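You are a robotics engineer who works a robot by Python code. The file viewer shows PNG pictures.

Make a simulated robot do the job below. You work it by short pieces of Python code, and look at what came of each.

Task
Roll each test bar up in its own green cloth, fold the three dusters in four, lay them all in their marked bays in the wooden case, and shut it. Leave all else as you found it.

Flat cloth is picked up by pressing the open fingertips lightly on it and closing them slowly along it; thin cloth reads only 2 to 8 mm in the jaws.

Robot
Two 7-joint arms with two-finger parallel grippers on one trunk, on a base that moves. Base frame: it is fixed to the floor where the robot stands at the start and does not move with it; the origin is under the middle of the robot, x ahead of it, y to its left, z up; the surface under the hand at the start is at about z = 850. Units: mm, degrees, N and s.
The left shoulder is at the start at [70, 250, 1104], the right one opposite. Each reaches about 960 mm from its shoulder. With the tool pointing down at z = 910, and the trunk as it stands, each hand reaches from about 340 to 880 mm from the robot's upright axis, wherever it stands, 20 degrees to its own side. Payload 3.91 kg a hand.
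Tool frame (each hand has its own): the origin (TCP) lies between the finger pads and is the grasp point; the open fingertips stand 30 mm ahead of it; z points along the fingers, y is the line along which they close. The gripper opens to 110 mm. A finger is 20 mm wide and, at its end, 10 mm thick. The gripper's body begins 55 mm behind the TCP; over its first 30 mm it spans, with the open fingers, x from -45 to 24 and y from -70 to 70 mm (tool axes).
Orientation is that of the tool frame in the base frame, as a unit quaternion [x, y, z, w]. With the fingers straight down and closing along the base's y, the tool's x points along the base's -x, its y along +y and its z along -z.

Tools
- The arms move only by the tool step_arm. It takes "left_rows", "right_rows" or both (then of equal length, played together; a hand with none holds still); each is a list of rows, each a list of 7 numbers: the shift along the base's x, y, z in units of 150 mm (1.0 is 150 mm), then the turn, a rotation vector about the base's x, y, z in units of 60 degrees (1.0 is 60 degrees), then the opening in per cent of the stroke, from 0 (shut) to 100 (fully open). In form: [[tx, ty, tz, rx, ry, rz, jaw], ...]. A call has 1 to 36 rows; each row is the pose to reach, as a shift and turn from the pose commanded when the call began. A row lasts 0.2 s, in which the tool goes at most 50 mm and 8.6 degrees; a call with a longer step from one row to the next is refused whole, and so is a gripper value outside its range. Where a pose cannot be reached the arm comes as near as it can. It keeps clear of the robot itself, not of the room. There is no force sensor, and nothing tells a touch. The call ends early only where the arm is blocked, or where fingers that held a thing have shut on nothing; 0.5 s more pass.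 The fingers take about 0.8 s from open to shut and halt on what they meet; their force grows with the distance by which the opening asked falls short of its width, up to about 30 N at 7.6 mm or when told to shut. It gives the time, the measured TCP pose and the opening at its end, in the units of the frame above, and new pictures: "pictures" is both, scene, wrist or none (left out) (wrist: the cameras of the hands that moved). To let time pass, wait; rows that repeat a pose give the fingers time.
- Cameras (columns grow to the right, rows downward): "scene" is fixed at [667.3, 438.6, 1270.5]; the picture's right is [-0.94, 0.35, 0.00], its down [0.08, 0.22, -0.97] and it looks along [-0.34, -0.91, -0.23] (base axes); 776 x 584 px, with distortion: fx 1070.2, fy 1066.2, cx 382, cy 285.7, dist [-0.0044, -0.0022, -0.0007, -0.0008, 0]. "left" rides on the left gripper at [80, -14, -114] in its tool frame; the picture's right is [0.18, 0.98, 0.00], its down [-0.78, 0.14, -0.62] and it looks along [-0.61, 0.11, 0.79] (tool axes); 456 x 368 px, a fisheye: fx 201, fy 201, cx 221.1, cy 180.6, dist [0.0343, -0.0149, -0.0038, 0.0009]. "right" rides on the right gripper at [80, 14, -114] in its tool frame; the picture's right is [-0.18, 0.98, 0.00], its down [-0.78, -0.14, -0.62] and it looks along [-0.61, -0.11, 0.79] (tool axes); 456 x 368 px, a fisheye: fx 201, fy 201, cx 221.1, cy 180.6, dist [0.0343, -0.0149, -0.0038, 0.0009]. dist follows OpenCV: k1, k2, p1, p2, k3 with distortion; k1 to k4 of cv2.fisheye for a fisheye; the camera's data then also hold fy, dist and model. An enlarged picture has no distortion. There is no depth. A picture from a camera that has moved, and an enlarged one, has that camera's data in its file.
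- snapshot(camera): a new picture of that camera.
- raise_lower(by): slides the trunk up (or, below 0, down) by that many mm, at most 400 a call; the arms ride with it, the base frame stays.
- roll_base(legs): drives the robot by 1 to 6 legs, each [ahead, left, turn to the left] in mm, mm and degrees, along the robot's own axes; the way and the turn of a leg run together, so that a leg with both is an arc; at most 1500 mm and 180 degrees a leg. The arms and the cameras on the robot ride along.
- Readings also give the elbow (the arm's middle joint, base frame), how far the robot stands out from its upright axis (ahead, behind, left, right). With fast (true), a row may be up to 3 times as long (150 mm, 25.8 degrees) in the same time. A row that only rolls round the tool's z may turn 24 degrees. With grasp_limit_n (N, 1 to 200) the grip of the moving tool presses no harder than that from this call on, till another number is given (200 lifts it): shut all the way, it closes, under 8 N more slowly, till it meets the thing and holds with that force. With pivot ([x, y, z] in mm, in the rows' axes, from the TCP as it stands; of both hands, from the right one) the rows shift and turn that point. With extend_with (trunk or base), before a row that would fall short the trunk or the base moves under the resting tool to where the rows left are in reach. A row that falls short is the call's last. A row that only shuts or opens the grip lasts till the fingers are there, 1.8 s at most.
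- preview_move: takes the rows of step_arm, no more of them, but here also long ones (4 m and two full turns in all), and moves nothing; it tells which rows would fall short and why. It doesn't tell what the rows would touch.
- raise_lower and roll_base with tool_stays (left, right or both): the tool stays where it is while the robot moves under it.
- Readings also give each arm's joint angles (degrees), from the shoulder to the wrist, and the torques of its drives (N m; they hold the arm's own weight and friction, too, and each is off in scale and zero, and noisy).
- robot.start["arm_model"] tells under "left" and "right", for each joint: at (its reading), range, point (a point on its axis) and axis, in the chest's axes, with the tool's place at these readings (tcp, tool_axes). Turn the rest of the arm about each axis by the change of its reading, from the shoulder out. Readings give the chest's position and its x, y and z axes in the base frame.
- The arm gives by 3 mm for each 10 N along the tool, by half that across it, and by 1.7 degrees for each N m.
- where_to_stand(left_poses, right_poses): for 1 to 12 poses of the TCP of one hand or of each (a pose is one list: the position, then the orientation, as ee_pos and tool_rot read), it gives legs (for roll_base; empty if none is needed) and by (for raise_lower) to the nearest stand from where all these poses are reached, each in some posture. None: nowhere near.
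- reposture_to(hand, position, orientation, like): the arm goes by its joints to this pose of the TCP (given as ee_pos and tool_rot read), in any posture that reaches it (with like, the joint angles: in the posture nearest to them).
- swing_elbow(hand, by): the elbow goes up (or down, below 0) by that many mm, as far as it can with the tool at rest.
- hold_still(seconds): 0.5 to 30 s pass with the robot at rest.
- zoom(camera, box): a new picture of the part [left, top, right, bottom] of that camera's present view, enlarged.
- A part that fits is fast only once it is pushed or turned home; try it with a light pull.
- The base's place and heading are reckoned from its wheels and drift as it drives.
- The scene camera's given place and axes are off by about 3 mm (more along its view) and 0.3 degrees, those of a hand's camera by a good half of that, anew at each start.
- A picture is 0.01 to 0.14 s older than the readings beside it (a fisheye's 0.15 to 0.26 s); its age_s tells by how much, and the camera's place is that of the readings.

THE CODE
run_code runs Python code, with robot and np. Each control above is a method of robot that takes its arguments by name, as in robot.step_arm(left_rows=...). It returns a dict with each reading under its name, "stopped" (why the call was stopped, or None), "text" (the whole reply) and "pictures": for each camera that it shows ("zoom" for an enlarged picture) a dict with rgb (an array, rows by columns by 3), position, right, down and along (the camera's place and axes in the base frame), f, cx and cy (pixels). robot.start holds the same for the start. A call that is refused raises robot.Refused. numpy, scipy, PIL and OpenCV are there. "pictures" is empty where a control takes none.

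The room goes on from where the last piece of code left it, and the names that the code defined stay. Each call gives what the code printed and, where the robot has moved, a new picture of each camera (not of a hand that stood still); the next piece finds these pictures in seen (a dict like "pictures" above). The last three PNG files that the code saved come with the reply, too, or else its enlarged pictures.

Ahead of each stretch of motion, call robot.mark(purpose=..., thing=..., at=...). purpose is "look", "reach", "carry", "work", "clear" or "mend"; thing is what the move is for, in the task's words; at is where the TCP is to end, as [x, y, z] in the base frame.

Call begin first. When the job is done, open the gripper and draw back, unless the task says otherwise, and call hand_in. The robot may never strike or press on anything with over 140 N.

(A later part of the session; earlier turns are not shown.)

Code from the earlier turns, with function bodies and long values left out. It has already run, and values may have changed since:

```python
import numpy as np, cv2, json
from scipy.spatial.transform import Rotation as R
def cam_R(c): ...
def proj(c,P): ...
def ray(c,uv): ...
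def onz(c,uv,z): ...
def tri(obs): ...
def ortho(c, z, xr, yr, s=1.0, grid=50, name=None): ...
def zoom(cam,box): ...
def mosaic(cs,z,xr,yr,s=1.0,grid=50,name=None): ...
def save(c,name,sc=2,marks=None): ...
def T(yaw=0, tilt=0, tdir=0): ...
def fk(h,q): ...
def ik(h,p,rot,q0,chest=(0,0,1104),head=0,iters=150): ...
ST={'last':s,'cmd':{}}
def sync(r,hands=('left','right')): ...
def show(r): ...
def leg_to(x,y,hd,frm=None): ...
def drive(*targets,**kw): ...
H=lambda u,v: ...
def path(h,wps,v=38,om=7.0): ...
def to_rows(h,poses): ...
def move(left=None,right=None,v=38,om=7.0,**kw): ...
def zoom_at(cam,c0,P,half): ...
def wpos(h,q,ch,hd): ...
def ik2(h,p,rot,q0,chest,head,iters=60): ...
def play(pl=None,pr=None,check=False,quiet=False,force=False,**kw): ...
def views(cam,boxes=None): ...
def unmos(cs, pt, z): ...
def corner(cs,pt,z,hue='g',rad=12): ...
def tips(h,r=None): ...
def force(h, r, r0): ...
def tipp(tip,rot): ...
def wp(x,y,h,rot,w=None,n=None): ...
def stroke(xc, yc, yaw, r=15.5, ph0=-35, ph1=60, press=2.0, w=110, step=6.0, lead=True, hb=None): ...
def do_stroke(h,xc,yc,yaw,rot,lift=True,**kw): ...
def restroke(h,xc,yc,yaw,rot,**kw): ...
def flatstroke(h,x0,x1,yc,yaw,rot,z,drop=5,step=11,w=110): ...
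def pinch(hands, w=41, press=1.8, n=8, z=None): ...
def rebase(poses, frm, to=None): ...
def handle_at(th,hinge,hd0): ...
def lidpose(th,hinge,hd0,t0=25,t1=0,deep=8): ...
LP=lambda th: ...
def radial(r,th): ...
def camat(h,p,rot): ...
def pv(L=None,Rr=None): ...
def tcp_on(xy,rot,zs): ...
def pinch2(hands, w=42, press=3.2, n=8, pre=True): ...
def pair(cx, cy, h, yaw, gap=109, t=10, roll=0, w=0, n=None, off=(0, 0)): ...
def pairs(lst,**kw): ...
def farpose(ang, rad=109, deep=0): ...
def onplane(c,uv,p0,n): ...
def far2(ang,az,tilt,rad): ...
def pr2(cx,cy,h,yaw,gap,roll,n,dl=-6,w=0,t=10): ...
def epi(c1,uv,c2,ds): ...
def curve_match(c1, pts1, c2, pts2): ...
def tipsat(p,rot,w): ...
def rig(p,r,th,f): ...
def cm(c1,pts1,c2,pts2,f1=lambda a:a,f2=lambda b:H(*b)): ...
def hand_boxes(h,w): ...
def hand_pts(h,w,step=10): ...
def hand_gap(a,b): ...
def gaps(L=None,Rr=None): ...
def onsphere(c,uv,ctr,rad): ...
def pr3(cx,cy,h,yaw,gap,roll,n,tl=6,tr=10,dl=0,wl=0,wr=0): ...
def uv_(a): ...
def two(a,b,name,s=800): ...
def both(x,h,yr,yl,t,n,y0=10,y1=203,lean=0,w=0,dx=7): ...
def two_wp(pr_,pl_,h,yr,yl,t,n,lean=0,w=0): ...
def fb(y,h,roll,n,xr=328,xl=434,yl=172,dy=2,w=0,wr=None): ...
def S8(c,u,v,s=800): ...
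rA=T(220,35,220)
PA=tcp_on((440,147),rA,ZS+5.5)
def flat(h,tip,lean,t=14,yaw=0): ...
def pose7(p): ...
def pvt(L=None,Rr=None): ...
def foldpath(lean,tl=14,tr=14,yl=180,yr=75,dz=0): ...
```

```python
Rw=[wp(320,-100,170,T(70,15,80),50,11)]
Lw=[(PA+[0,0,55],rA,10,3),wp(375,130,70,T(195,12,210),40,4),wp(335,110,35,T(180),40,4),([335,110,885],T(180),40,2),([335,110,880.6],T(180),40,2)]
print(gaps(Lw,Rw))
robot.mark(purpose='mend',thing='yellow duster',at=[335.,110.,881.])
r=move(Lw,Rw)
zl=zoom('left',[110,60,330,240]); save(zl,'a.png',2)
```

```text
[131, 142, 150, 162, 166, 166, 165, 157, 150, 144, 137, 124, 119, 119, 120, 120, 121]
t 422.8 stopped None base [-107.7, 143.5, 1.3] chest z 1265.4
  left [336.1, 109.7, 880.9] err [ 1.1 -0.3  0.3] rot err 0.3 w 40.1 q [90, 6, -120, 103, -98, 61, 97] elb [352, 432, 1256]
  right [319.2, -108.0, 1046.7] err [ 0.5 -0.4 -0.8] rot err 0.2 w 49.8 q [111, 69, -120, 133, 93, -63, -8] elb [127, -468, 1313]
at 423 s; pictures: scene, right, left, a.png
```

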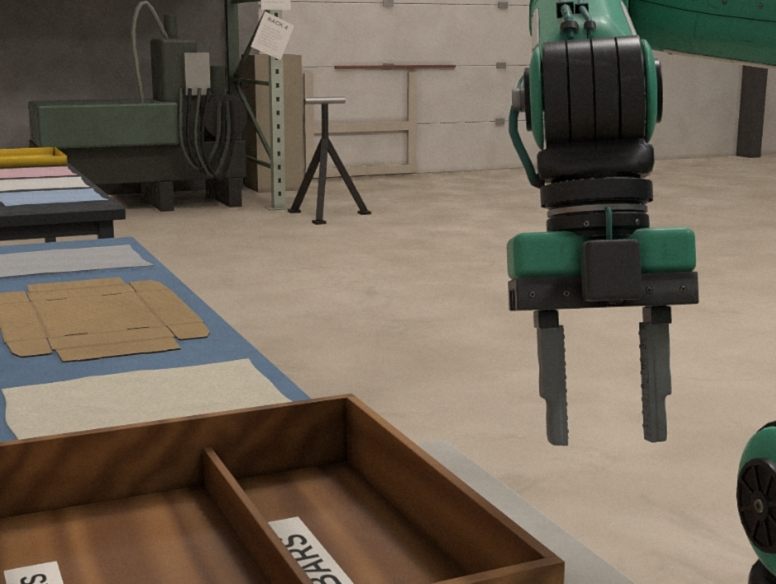

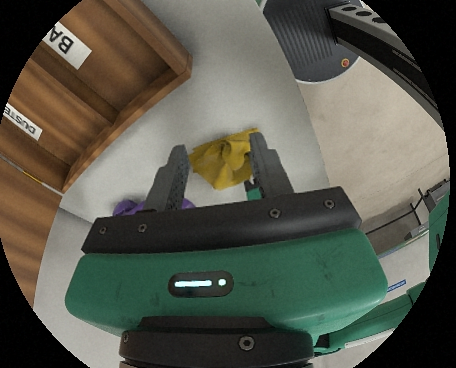

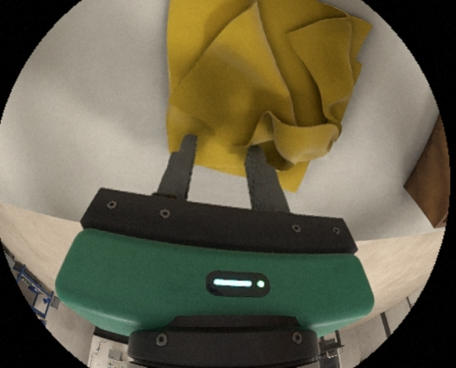

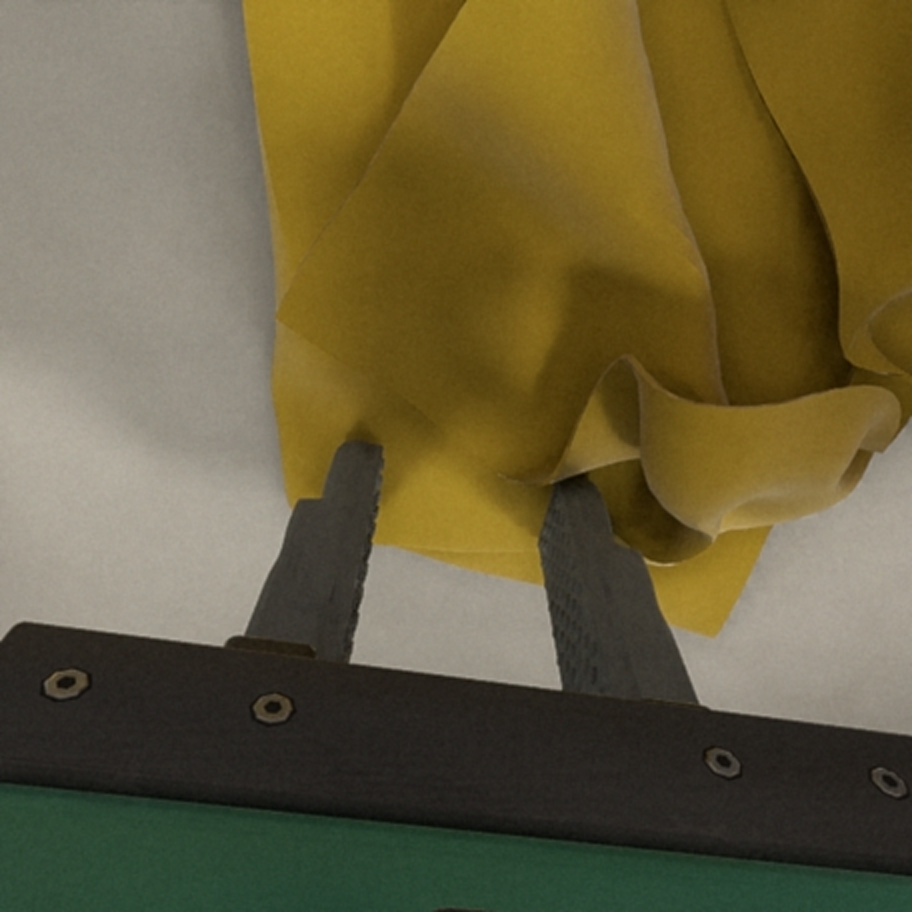

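```python
zz=879.8
Lw=[([335,110,zz],T(180),40,1),([305,140,zz],T(140),40,7),([258,170,zz],T(94),40,8),([258,170,905],T(94),40,2),([280,150,990],T(94),50,3)]
print(gaps(Lw,None))
robot.mark(purpose='mend',thing='yellow duster',at=[258.,170.,880.])
r=move(Lw,None)
VL=views('left',[[0,0,456,200],[150,20,370,200]])
mosaic(VL,851,(110,370),(-20,260),3.0,20,'a.png')
```

```text
[121, 122, 125, 131, 133, 136, 141, 149, 157, 154, 146, 140, 139, 141, 144, 144, 144, 144, 139, 126, 119]
t 428.1 stopped None base [-107.7, 143.5, 1.3] chest z 1262.9
  left [280.4, 150.5, 988.4] err [ 0.4  0.5 -1.6] rot err 0.4 w 50.2 q [107, 11, -120, 121, -88, 59, 18] elb [333, 466, 1370]
  right [319.4, -107.9, 1046.7] err [ 0.7 -0.3 -0.8] rot err 0.2 w 49.8 q [113, 69, -122, 133, 94, -63, -8] elb [127, -467, 1316]
at 428 s; pictures: scene, left, a.png
```

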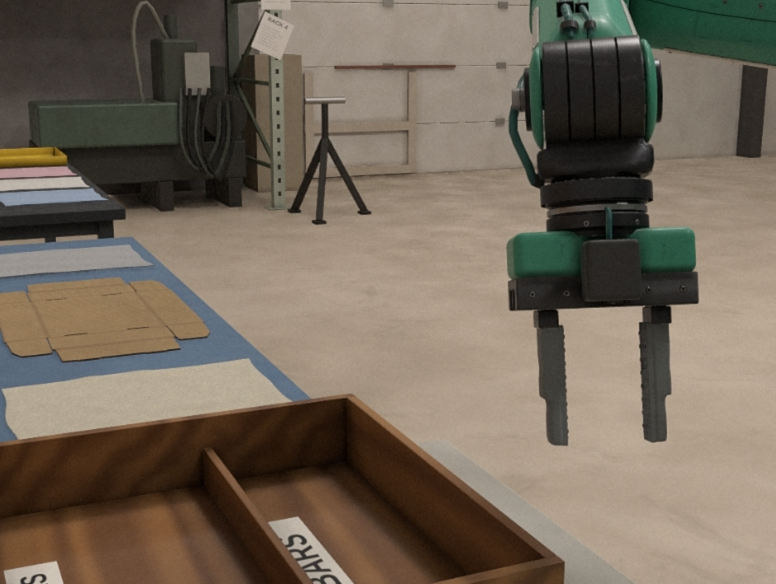

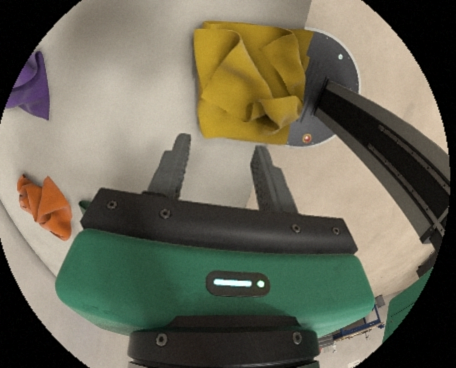

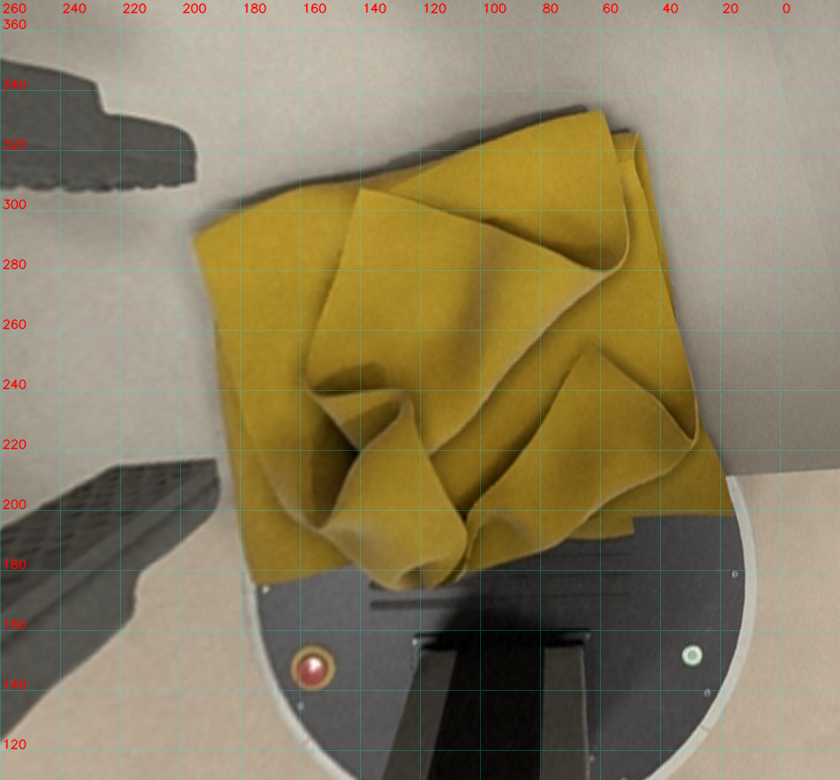

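```python
Lw=[wp(222,136,70,T(94),56,3),wp(218,135,20,T(94),56,3),(None,None,7,5)]
robot.mark(purpose='mend',thing='yellow duster',at=[218.,135.,898.])
r=move(Lw,None)
Lw=[wp(232,140,70,T(94),7,3),wp(290,152,122,T(94),7,3),wp(370,168,100,T(94),7,3),wp(432,180,36,T(94),7,4),wp(440,182,36,T(94),45,3),wp(420,165,140,T(94),45,4)]
try: r=move(Lw,None)
except RuntimeError as e: print(e)
VL=views('left',[[0,0,456,200],[150,20,370,200]])
mosaic(VL,851,(150,520),(-20,280),2.4,20,'a.png')
```

```text
t 431.9 stopped None base [-107.7, 143.5, 1.3] chest z 1263.4
  left [218.5, 134.8, 896.9] err [ 0.5 -0.2 -1.6] rot err 0.2 w 6.7 q [98, 2, -127, 122, -104, 55, 35] elb [352, 404, 1306]
  right [319.4, -107.9, 1046.7] err [ 0.7 -0.3 -0.8] rot err 0.2 w 49.8 q [113, 69, -122, 133, 94, -63, -8] elb [127, -467, 1316]
t 436.3 stopped None base [-107.7, 143.5, 1.3] chest z 1262.7
  left [420.4, 164.5, 1017.7] err [ 0.4 -0.5 -0.8] rot err 0.3 w 45.4 q [107, 15, -118, 101, -77, 64, -8] elb [329, 490, 1366]
  right [319.3, -108.0, 1046.7] err [ 0.6 -0.4 -0.8] rot err 0.2 w 49.8 q [113, 69, -122, 133, 94, -63, -9] elb [126, -468, 1316]
at 436 s; pictures: scene, left, a.png
```

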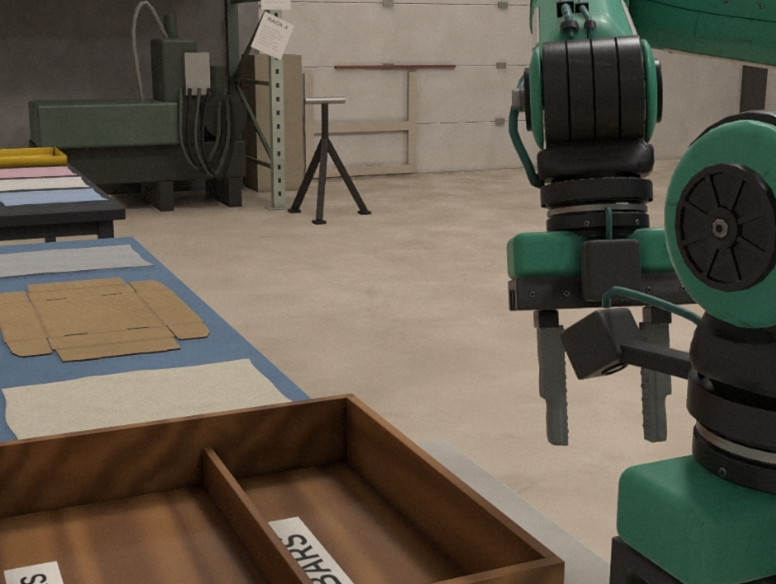

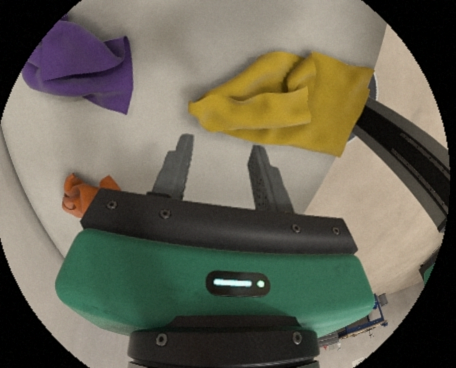

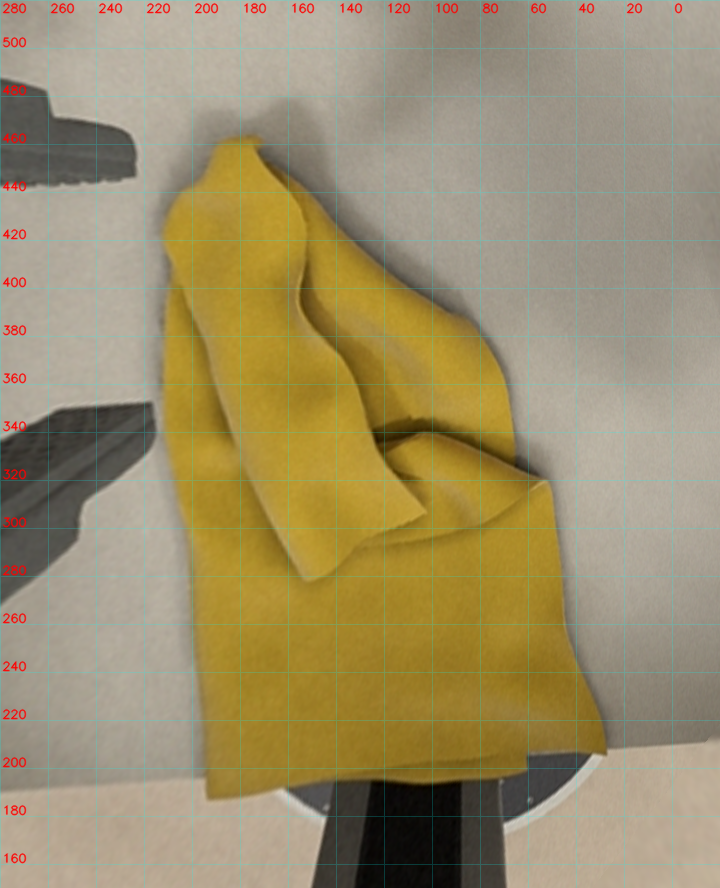

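```python
Lw=[wp(290,135,70,T(94),0,5),([264,130,886],T(94),0,3),([264,130,878.2],T(94),0,2),([233,129,878.2],T(94),0,4),([233,129,900],T(94),0,2),([270,200,1040],T(94),50,5)]
print(gaps(Lw,None))
robot.mark(purpose='mend',thing='yellow duster',at=[233.,129.,878.])
r=move(Lw,None)
VL=views('left',[[0,0,456,200],[190,0,370,160]])
mosaic(VL,851,(130,500),(-20,280),2.4,20,'a.png')
```

```text
[152, 135, 118, 107, 105, 106, 105, 104, 104, 104, 104, 105, 105, 106, 105, 106, 112, 125, 143, 160, 171]
t 441.0 stopped None base [-107.7, 143.5, 1.2] chest z 1263.2
  left [270.4, 199.8, 1039.2] err [ 0.4 -0.2 -0.8] rot err 0.3 w 50.5 q [115, 20, -120, 129, -84, 60, 14] elb [303, 521, 1414]
  right [319.4, -107.9, 1046.7] err [ 0.7 -0.3 -0.8] rot err 0.2 w 49.8 q [113, 69, -122, 133, 94, -63, -9] elb [126, -468, 1316]
at 441 s; pictures: scene, left, a.png
```

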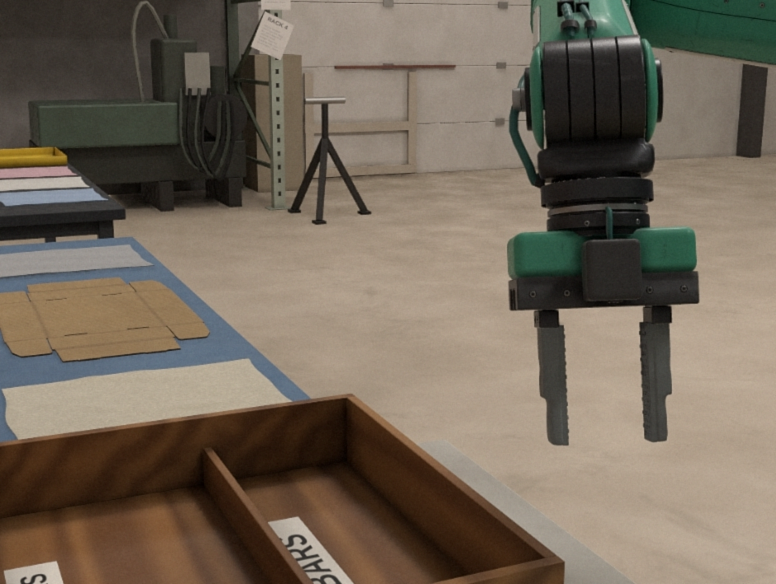

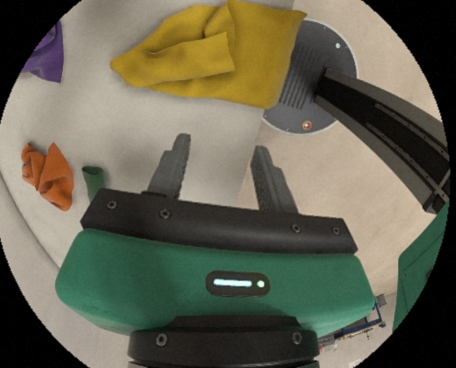

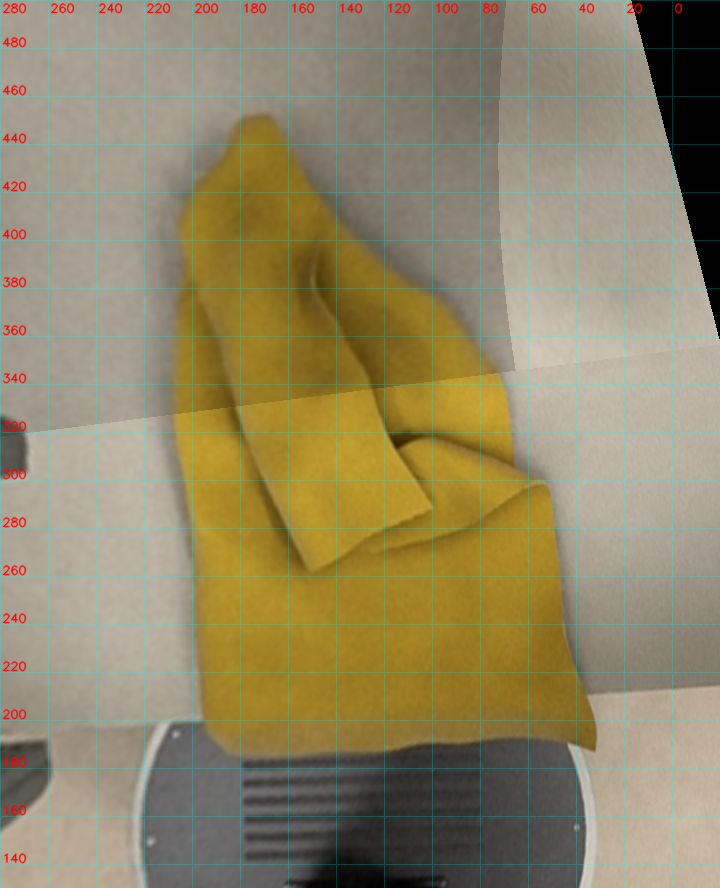

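```python
robot.mark(purpose='reach',thing='yellow duster',at=[170.,175.,860.])
r=drive((-245,130,1.3))
ch=r['chest position']; print(ch)
q=[90,40,-115,125,60,-70,20]
for (x,z),l in [((190,1030),30),((150,915),60),((145,860),85),((197,848),95),((225,920),60),((300,975),20),((380,960),-10),((445,875),-25),((400,1170),0)]:
    p,rot=flat('left',[x,185,z],l); rot=rot*R.from_euler('z',180,degrees=True)
    s=ik('left',p,rot,q,chest=ch,head=1.3); q=s[0]; print(x,z,l,s)
```

```text
t 442.7 stopped None base [-250.0, 127.9, 1.5] chest z 1263.2
  left [130.6, 188.0, 1039.4] err [0. 0. 0.] rot err 0.0 w 50.5 q [115, 20, -120, 129, -84, 60, 14] elb [164, 509, 1414]
  right [180.9, -119.6, 1047.5] err [0. 0. 0.] rot err 0.0 w 49.8 q [113, 69, -122, 133, 94, -63, -9] elb [-9, -480, 1316]
[-245.9, 129.2, 1263.2]
190 1030 30 (array([ 86.,  35., -96., 139.,  49., -80.,  13.]), 0.0, 0.0, array([ 150.,  602., 1238.]))
150 915 60 (array([ 16.,  35., -75., 137., -30., -79., -18.]), 0.0, 0.0, array([-88., 595., 938.]))
145 860 85 (array([ -2.,  33., -69., 119., -77., -57.,   2.]), 0.0, 0.0, array([-192.,  585.,  918.]))
197 848 95 (array([  2.,  30., -67., 108., -89., -54.,  14.]), 0.0, 0.0, array([-165.,  568.,  909.]))
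225 920 60 (array([  8.,  26., -54., 131., -20., -69., -35.]), 0.0, 0.0, array([-123.,  547.,  903.]))
300 975 20 (array([ 67.,  33., -78., 116.,  56., -79., -14.]), 0.0, 0.0, array([ 130.,  593., 1133.]))
380 960 -10 (array([ 78.,  22., -85.,  78.,  95., -83., -36.]), 0.0, 0.0, array([ 182.,  524., 1187.]))
445 875 -25 (array([ 72.,  -0., -78.,  26.,  95., -96., -63.]), 0.0, 0.0, array([ 198.,  371., 1145.]))
400 1170 0 (array([ 99.,  23., -86.,  80., 105., -87., -33.]), 0.0, 0.0, array([ 182.,  532., 1324.]))
at 443 s; pictures: scene, right, left
```

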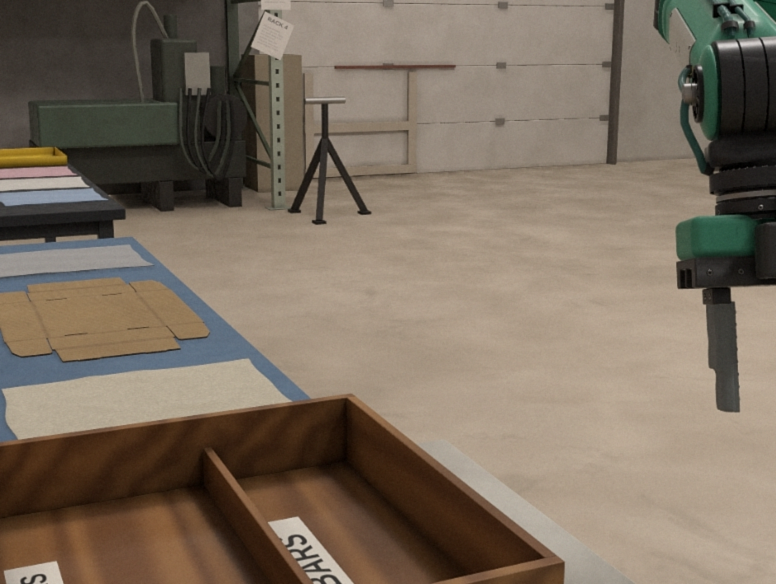

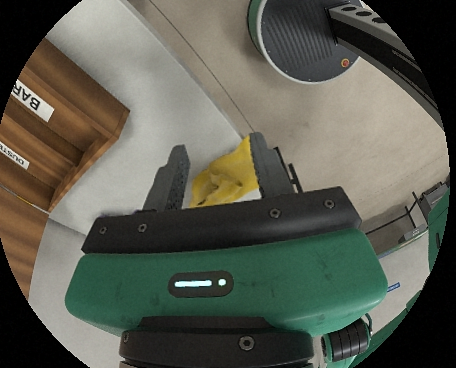

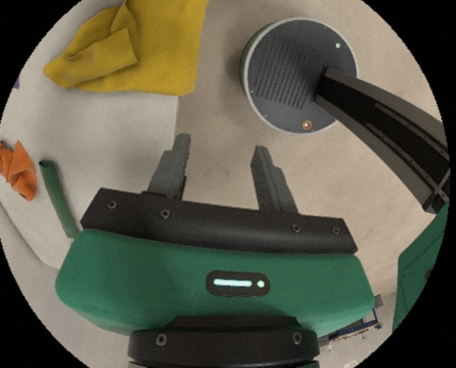

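```python
def flat(h,tip,lean,t=10,yaw=0):
    rot=R.from_euler('z',yaw,degrees=True)*R.from_euler('y',-lean,degrees=True)*(T(270,t,270) if h=='left' else T(90,t,90))
    return tipp(tip,rot),rot
p,rot=flat('left',[190,230,1030],30)
robot.mark(purpose='reach',thing='yellow duster',at=[170.,175.,860.])
r=robot.reposture_to(hand='left',position=[float(v) for v in p],orientation=[float(v) for v in rot.as_quat()],like=[86,40,-96,139,49,-80,13]); ST['last']=r; sync(r); show(r)
def fw(h,x,y,z,lean,w,n=None,t=10,yaw=3): return (*flat(h,[x,y,z],lean,t,yaw),w,n)
Lw=[fw('left',150,200,925,60,70,5),fw('left',135,185,848,90,80,5)]
Rw=[fw('right',175,10,950,50,70,8),fw('right',140,68,848,90,80,7)]
print(gaps(Lw,Rw)); print(pvt(Lw+[fw('left',195,178,848,95,80,3)],Rw+[fw('right',195,75,848,95,80,3)]))
```

```text
t 446.6 stopped None base [-249.9, 127.9, 1.5] chest z 1263.1
  left [175.0, 236.1, 1054.8] err [0. 0. 0.] rot err 0.0 w 50.5 q [85, 41, -95, 142, 50, -83, 10] elb [122, 638, 1236]
  right [182.6, -118.8, 1046.7] err [0. 0. 0.] rot err 0.0 w 49.8 q [113, 69, -122, 133, 94, -63, -9] elb [-9, -480, 1316]
[267, 246, 224, 203, 184, 168, 156, 148, 136, 119, 93, 74, 64, 58, 54]
left hand would fall short: row 2, 3 (row 2: joint 4 at its end (1 is at the shoulder); short by 9.0 mm and 2.0 degrees; another posture of the arm re
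at 447 s; pictures: scene, left
```

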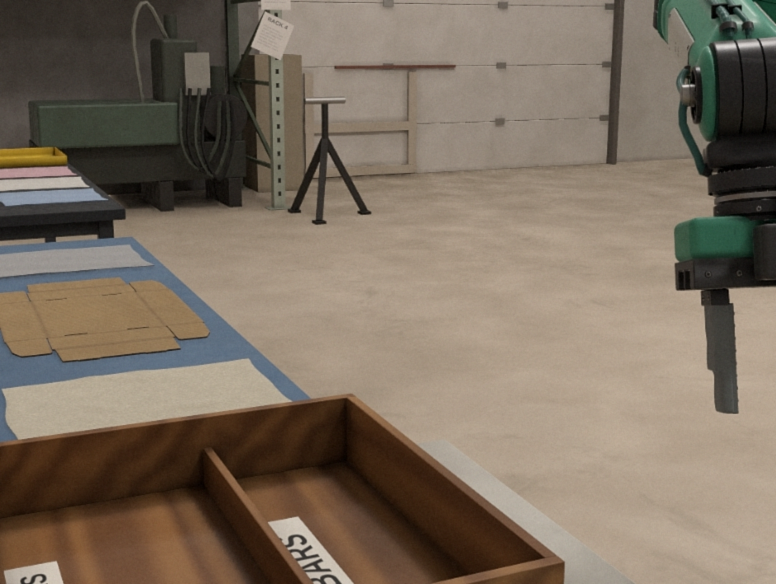

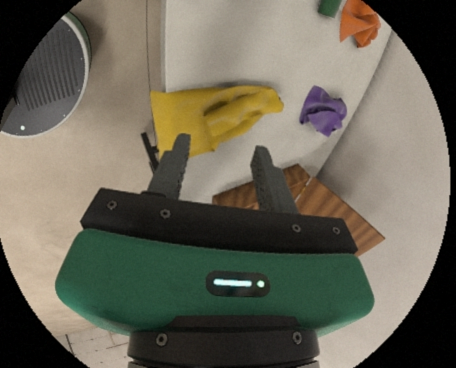

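```python
Lw=[fw('left',172,205,935,42,60,4),fw('left',148,190,875,68,70,5),fw('left',138,182,846,90,80,5)]
Rw=[fw('right',175,0,950,35,60,6),fw('right',150,55,880,66,70,5),fw('right',143,70,846,90,80,5)]
print(gaps(Lw,Rw)); ok=pvt(Lw+[fw('left',195,178,848,95,80,3)],Rw+[fw('right',195,75,848,95,80,3)]); print(ok)
if ok=='OK':
    r=move(Lw,Rw)
    zl=zoom('left',[140,50,320,230]); zr=zoom('right',[130,50,310,230]); save(zl,'a.png',2); save(zr,'b.png',2)
```

```text
[263, 237, 208, 181, 158, 139, 122, 105, 89, 77, 68, 62, 57, 53, 50, 49]
right hand would fall short: row 5, 6, 7, 8, 9, 10, 11, 12, 13 (row 5: joint 4 at its end (1 is at the shoulder); short by 14.0 mm and 5.0 degrees; an
at 447 s; pictures: scene
```

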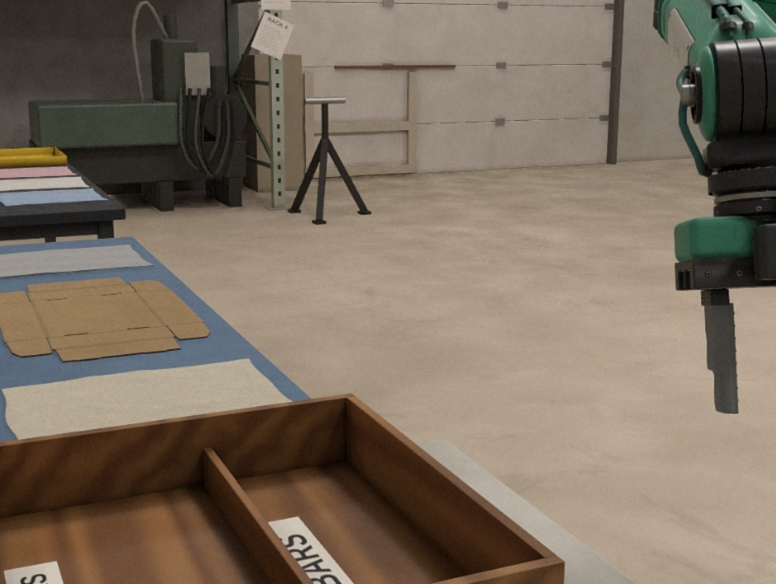

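```python
for cand in ([fw('right',205,55,955,15,60,6),fw('right',162,70,878,52,70,6),fw('right',143,70,846,90,80,6)],
             [fw('right',200,65,950,10,60,6),fw('right',160,75,860,48,70,6),fw('right',143,75,840,90,80,6)]):
    Rw=cand; Lw=[fw('left',172,215,935,42,60,6),fw('left',148,195,875,68,70,6),fw('left',138,184,846,90,80,6)]
    ok=pvt(Lw+[fw('left',195,178,848,95,80,3)],Rw+[fw('right',195,75,848,95,80,3)]); print(ok,min(gaps(Lw,Rw)))
    if ok=='OK': break
if ok=='OK':
    r=move(Lw,Rw)
    zl=zoom('left',[140,50,320,230]); zr=zoom('right',[130,50,310,230]); save(zl,'a.png',2); save(zr,'b.png',2)
```

```text
OK 51
t 451.2 stopped None base [-249.9, 127.9, 1.5] chest z 1263.4
  left [108.2, 187.5, 847.0] err [-0.  -0.2  1. ] rot err 0.3 w 78.7 q [37, 26, -117, 113, -64, -101, 16] elb [23, 546, 963]
  right [113.0, 63.1, 846.9] err [-0.8 -0.2  0.9] rot err 0.3 w 79.8 q [46, 27, -128, 115, -61, -105, 23] elb [84, -278, 1001]
at 451 s; pictures: scene, right, left, a.png, b.png
```

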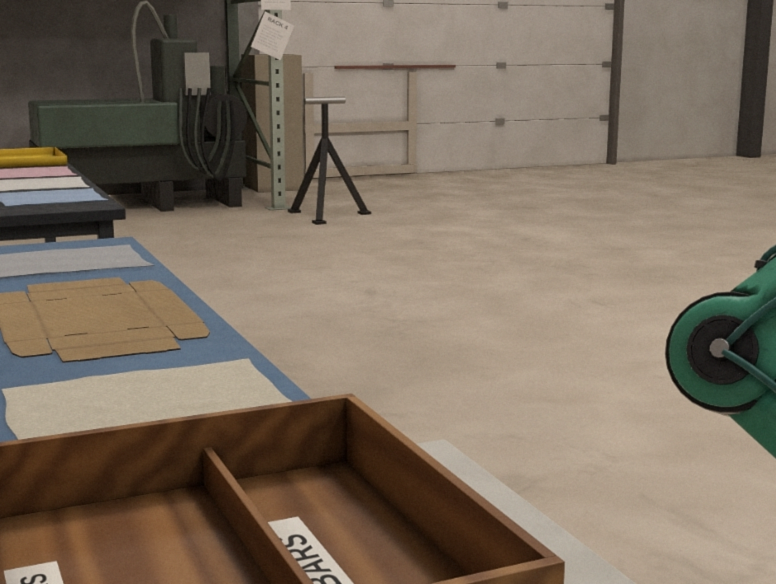

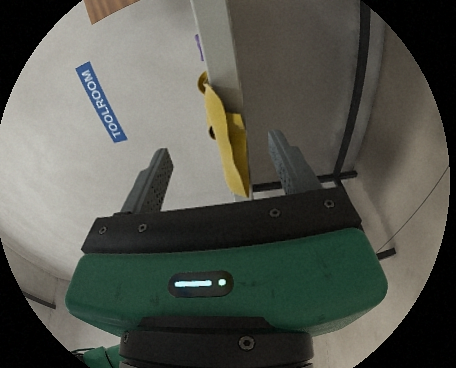

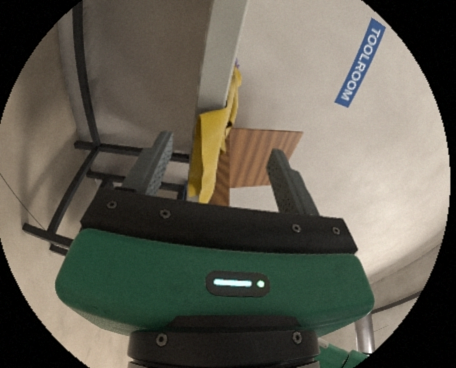

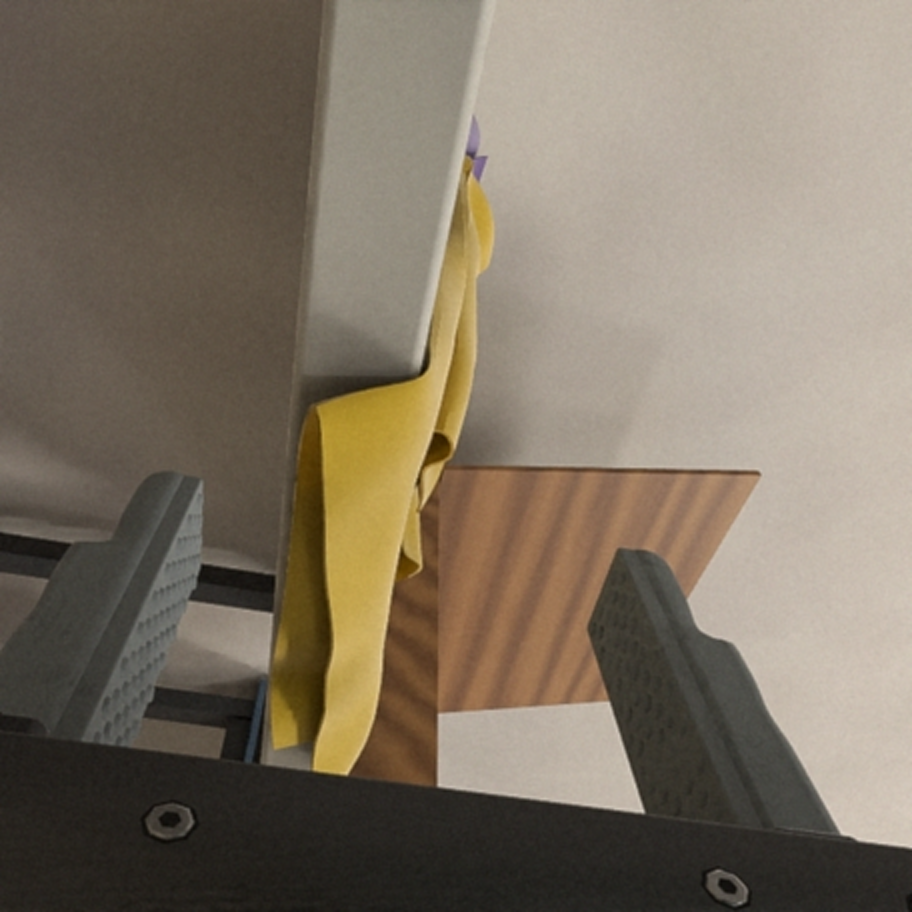

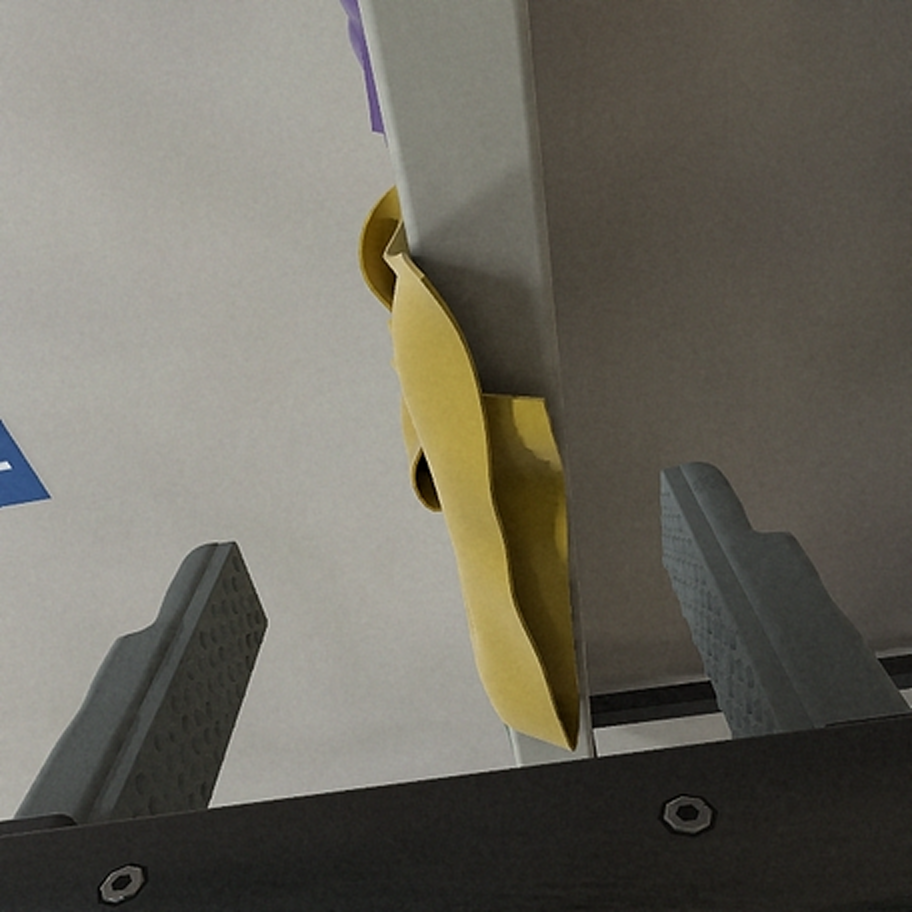

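```python
print('bottom corner',tri([(zl,H(275,748)),(zr,H(543,399))]))
print('crease end',tri([(zl,H(316,405)),(zr,H(573,749))]))
print('crease at edge',tri([(zl,H(425,373)),(zr,H(505,724))]))
def onx(c,uv,x):
    d=ray(c,uv)[0]; o=np.array(c['position']); return (o+d*(x-o[0])/d[0]).round(1)
# table edge face: top and bottom lines, assuming x of the edge from earlier
for c,pts in ((zl,[(490,5),(425,365),(322,5),(293,400)]),(zr,[(362,5),(410,250),(528,5),(553,300)])):
    print([onx(c,H(*p),200).tolist() for p in pts])
z1=zoom('left',[180,95,250,165]); z2=zoom('right',[195,75,265,145]); two(z1,z2,'a.png')
```

```text
bottom corner (array([184.2,  64.5, 824.4]), array([0.9, 0.9]))
crease end (array([175. , 194.3, 827.2]), array([2.1, 2.1]))
crease at edge (array([192.5, 198.3, 850.4]), array([1.7, 1.7]))
[[200.0, 265.8, 847.5], [200.0, 197.1, 848.9], [200.0, 260.2, 816.8], [200.0, 182.0, 817.9]]
[[200.0, -7.8, 847.7], [200.0, 33.6, 848.9], [200.0, -2.5, 819.4], [200.0, 50.4, 819.9]]
at 451 s; pictures: a.png
```

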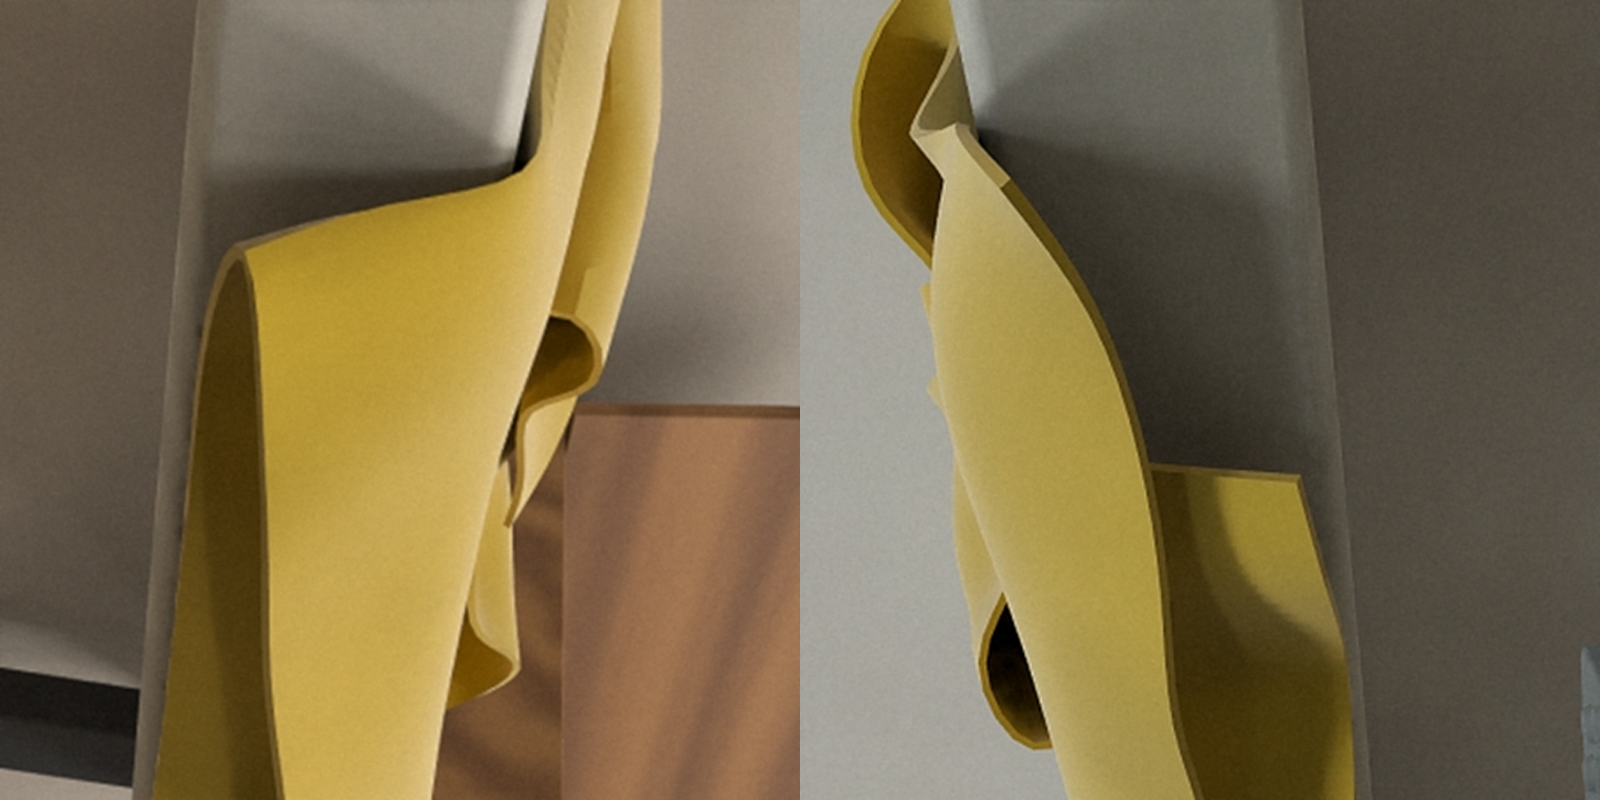

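```python
def edge_x(y): return 193.5+(198-y)*0.052
def scoop(h,y,e,lean=95):
    return [fw(h,e-5,y,846,lean,72,4),fw(h,e-8,y,850,lean,44,3),fw(h,e-14,y,855,lean-3,22,3),fw(h,e-5,y,855,88,22,2)]
Lw=scoop('left',181,edge_x(181)); Rw=scoop('right',79,edge_x(79))
print(gaps(Lw,Rw))
robot.mark(purpose='reach',thing='yellow duster',at=[float(v) for v in Rw[-1][0]])
r=move(Lw,Rw)
z1=zoom('left',[175,105,265,195]); z2=zoom('right',[170,100,260,190]); two(z1,z2,'a.png')
```

```text
[48, 44, 41, 39, 39, 39, 39, 39, 39, 39, 39, 39]
t 454.5 stopped None base [-249.9, 127.9, 1.5] chest z 1263.0
  left [159.6, 183.9, 857.2] err [-0.  -0.8  1.2] rot err 0.3 w 21.7 q [39, 27, -112, 112, -59, -95, 15] elb [34, 553, 975]
  right [164.3, 72.5, 856.4] err [-1.2  0.2  0.4] rot err 0.5 w 21.9 q [43, 31, -116, 114, -60, -93, 20] elb [65, -303, 999]
at 455 s; pictures: scene, right, left, a.png
```

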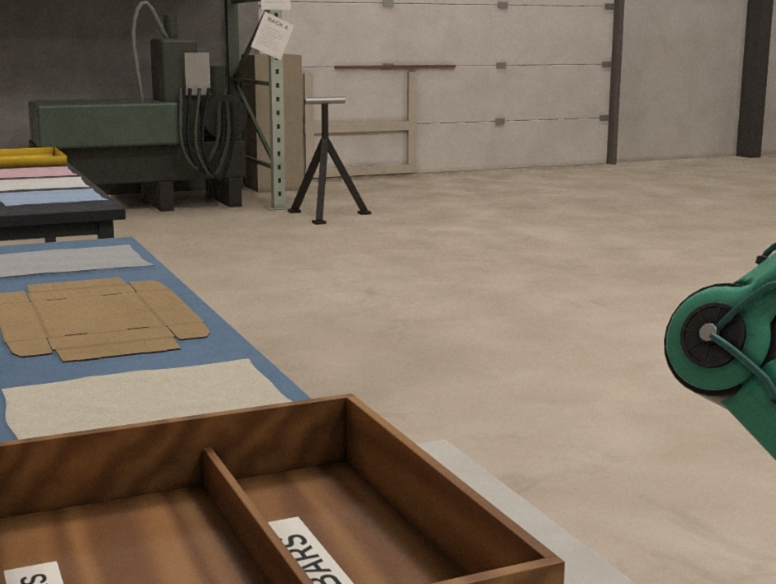

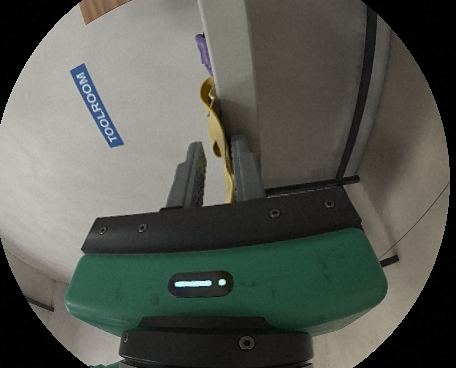

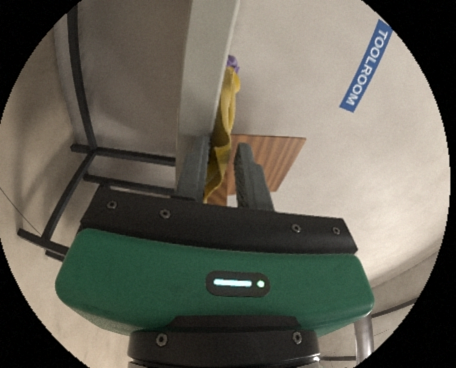

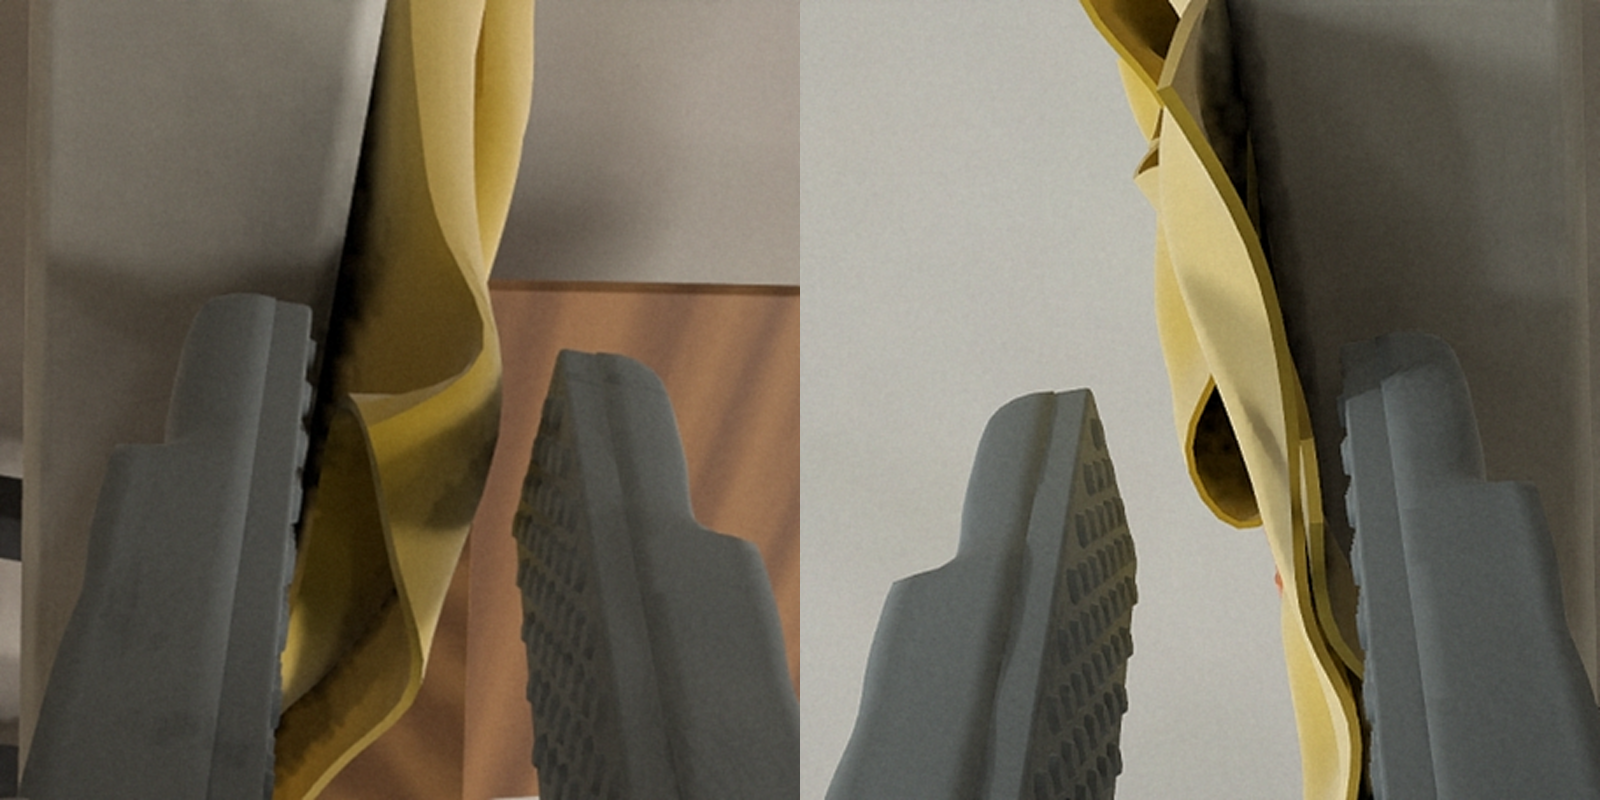

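```python
r=move([fw('left',edge_x(181)-3.5,181,852,88,0,4)],[fw('right',edge_x(79)-5,79,851.5,88,0,4)])
K=[(200,900,72,3),(235,1000,45,4),(300,1110,20,4),(385,1175,3,4)]
Lw=[fw('left',x-5,180,z,l,0,n) for x,z,l,n in K]; Rw=[fw('right',x,80,z,l,0,n) for x,z,l,n in K]
print(min(gaps(Lw,Rw)),pvt(Lw,Rw))
```

```text
t 460.6 stopped None base [-249.9, 127.9, 1.5] chest z 1263.0
  left [161.1, 184.3, 853.9] err [-0.  -0.4  0.9] rot err 0.5 w 3.6 q [39, 27, -111, 112, -58, -94, 15] elb [34, 554, 975]
  right [165.0, 72.2, 853.3] err [-0.5 -0.1  0.8] rot err 0.3 w 2.7 q [42, 31, -116, 114, -59, -92, 19] elb [65, -303, 998]
37 OK
at 461 s; pictures: scene, right, left
```

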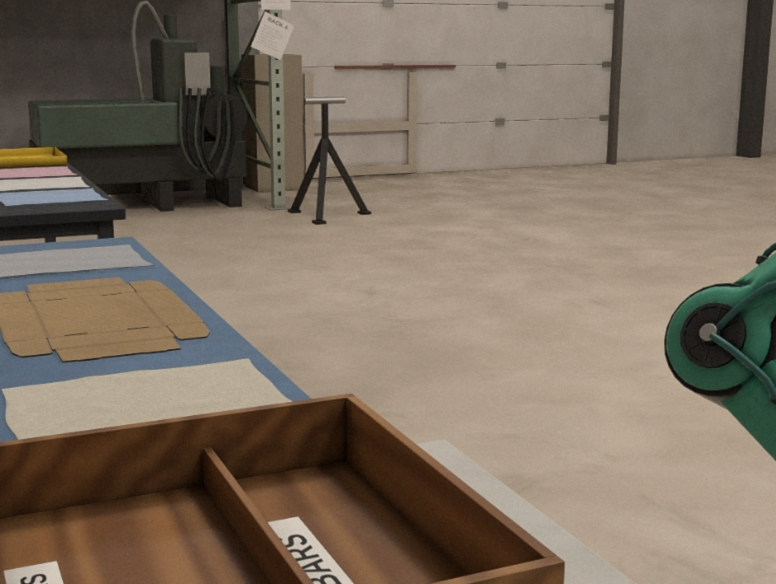

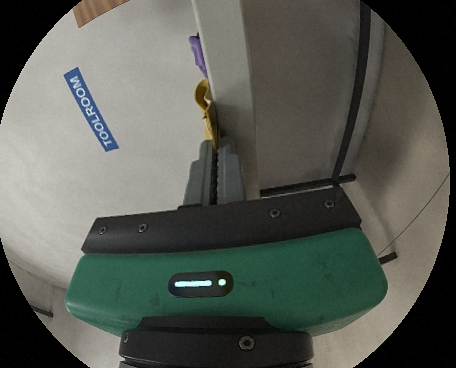

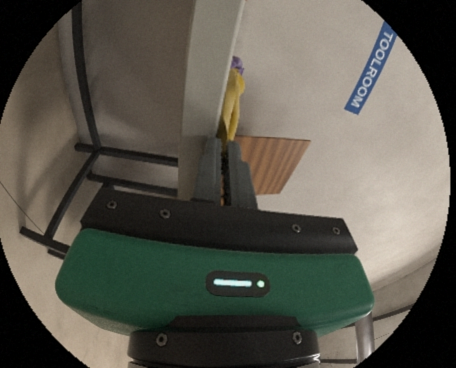

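```python
robot.mark(purpose='work',thing='yellow duster',at=[float(v) for v in Rw[-1][0]])
r=move(Lw,Rw)
r=robot.hold_still(seconds=0.5); ST['last']=r
zl=zoom('left',[130,30,320,220]); zr=zoom('right',[120,20,310,210]); save(zl,'a.png',2); save(zr,'b.png',2)
```

```text
t 464.1 stopped None base [-249.9, 127.9, 1.5] chest z 1263.4
  left [378.5, 184.1, 1205.2] err [ 0.3 -1.   0.7] rot err 0.3 w 3.4 q [88, 21, -68, 87, 88, -101, -23] elb [192, 517, 1260]
  right [382.9, 74.6, 1205.0] err [-0.8 -0.1  0.5] rot err 0.4 w 2.7 q [88, 25, -67, 89, 89, -102, -28] elb [203, -261, 1256]
at 465 s; pictures: scene, right, left, a.png, b.png
```

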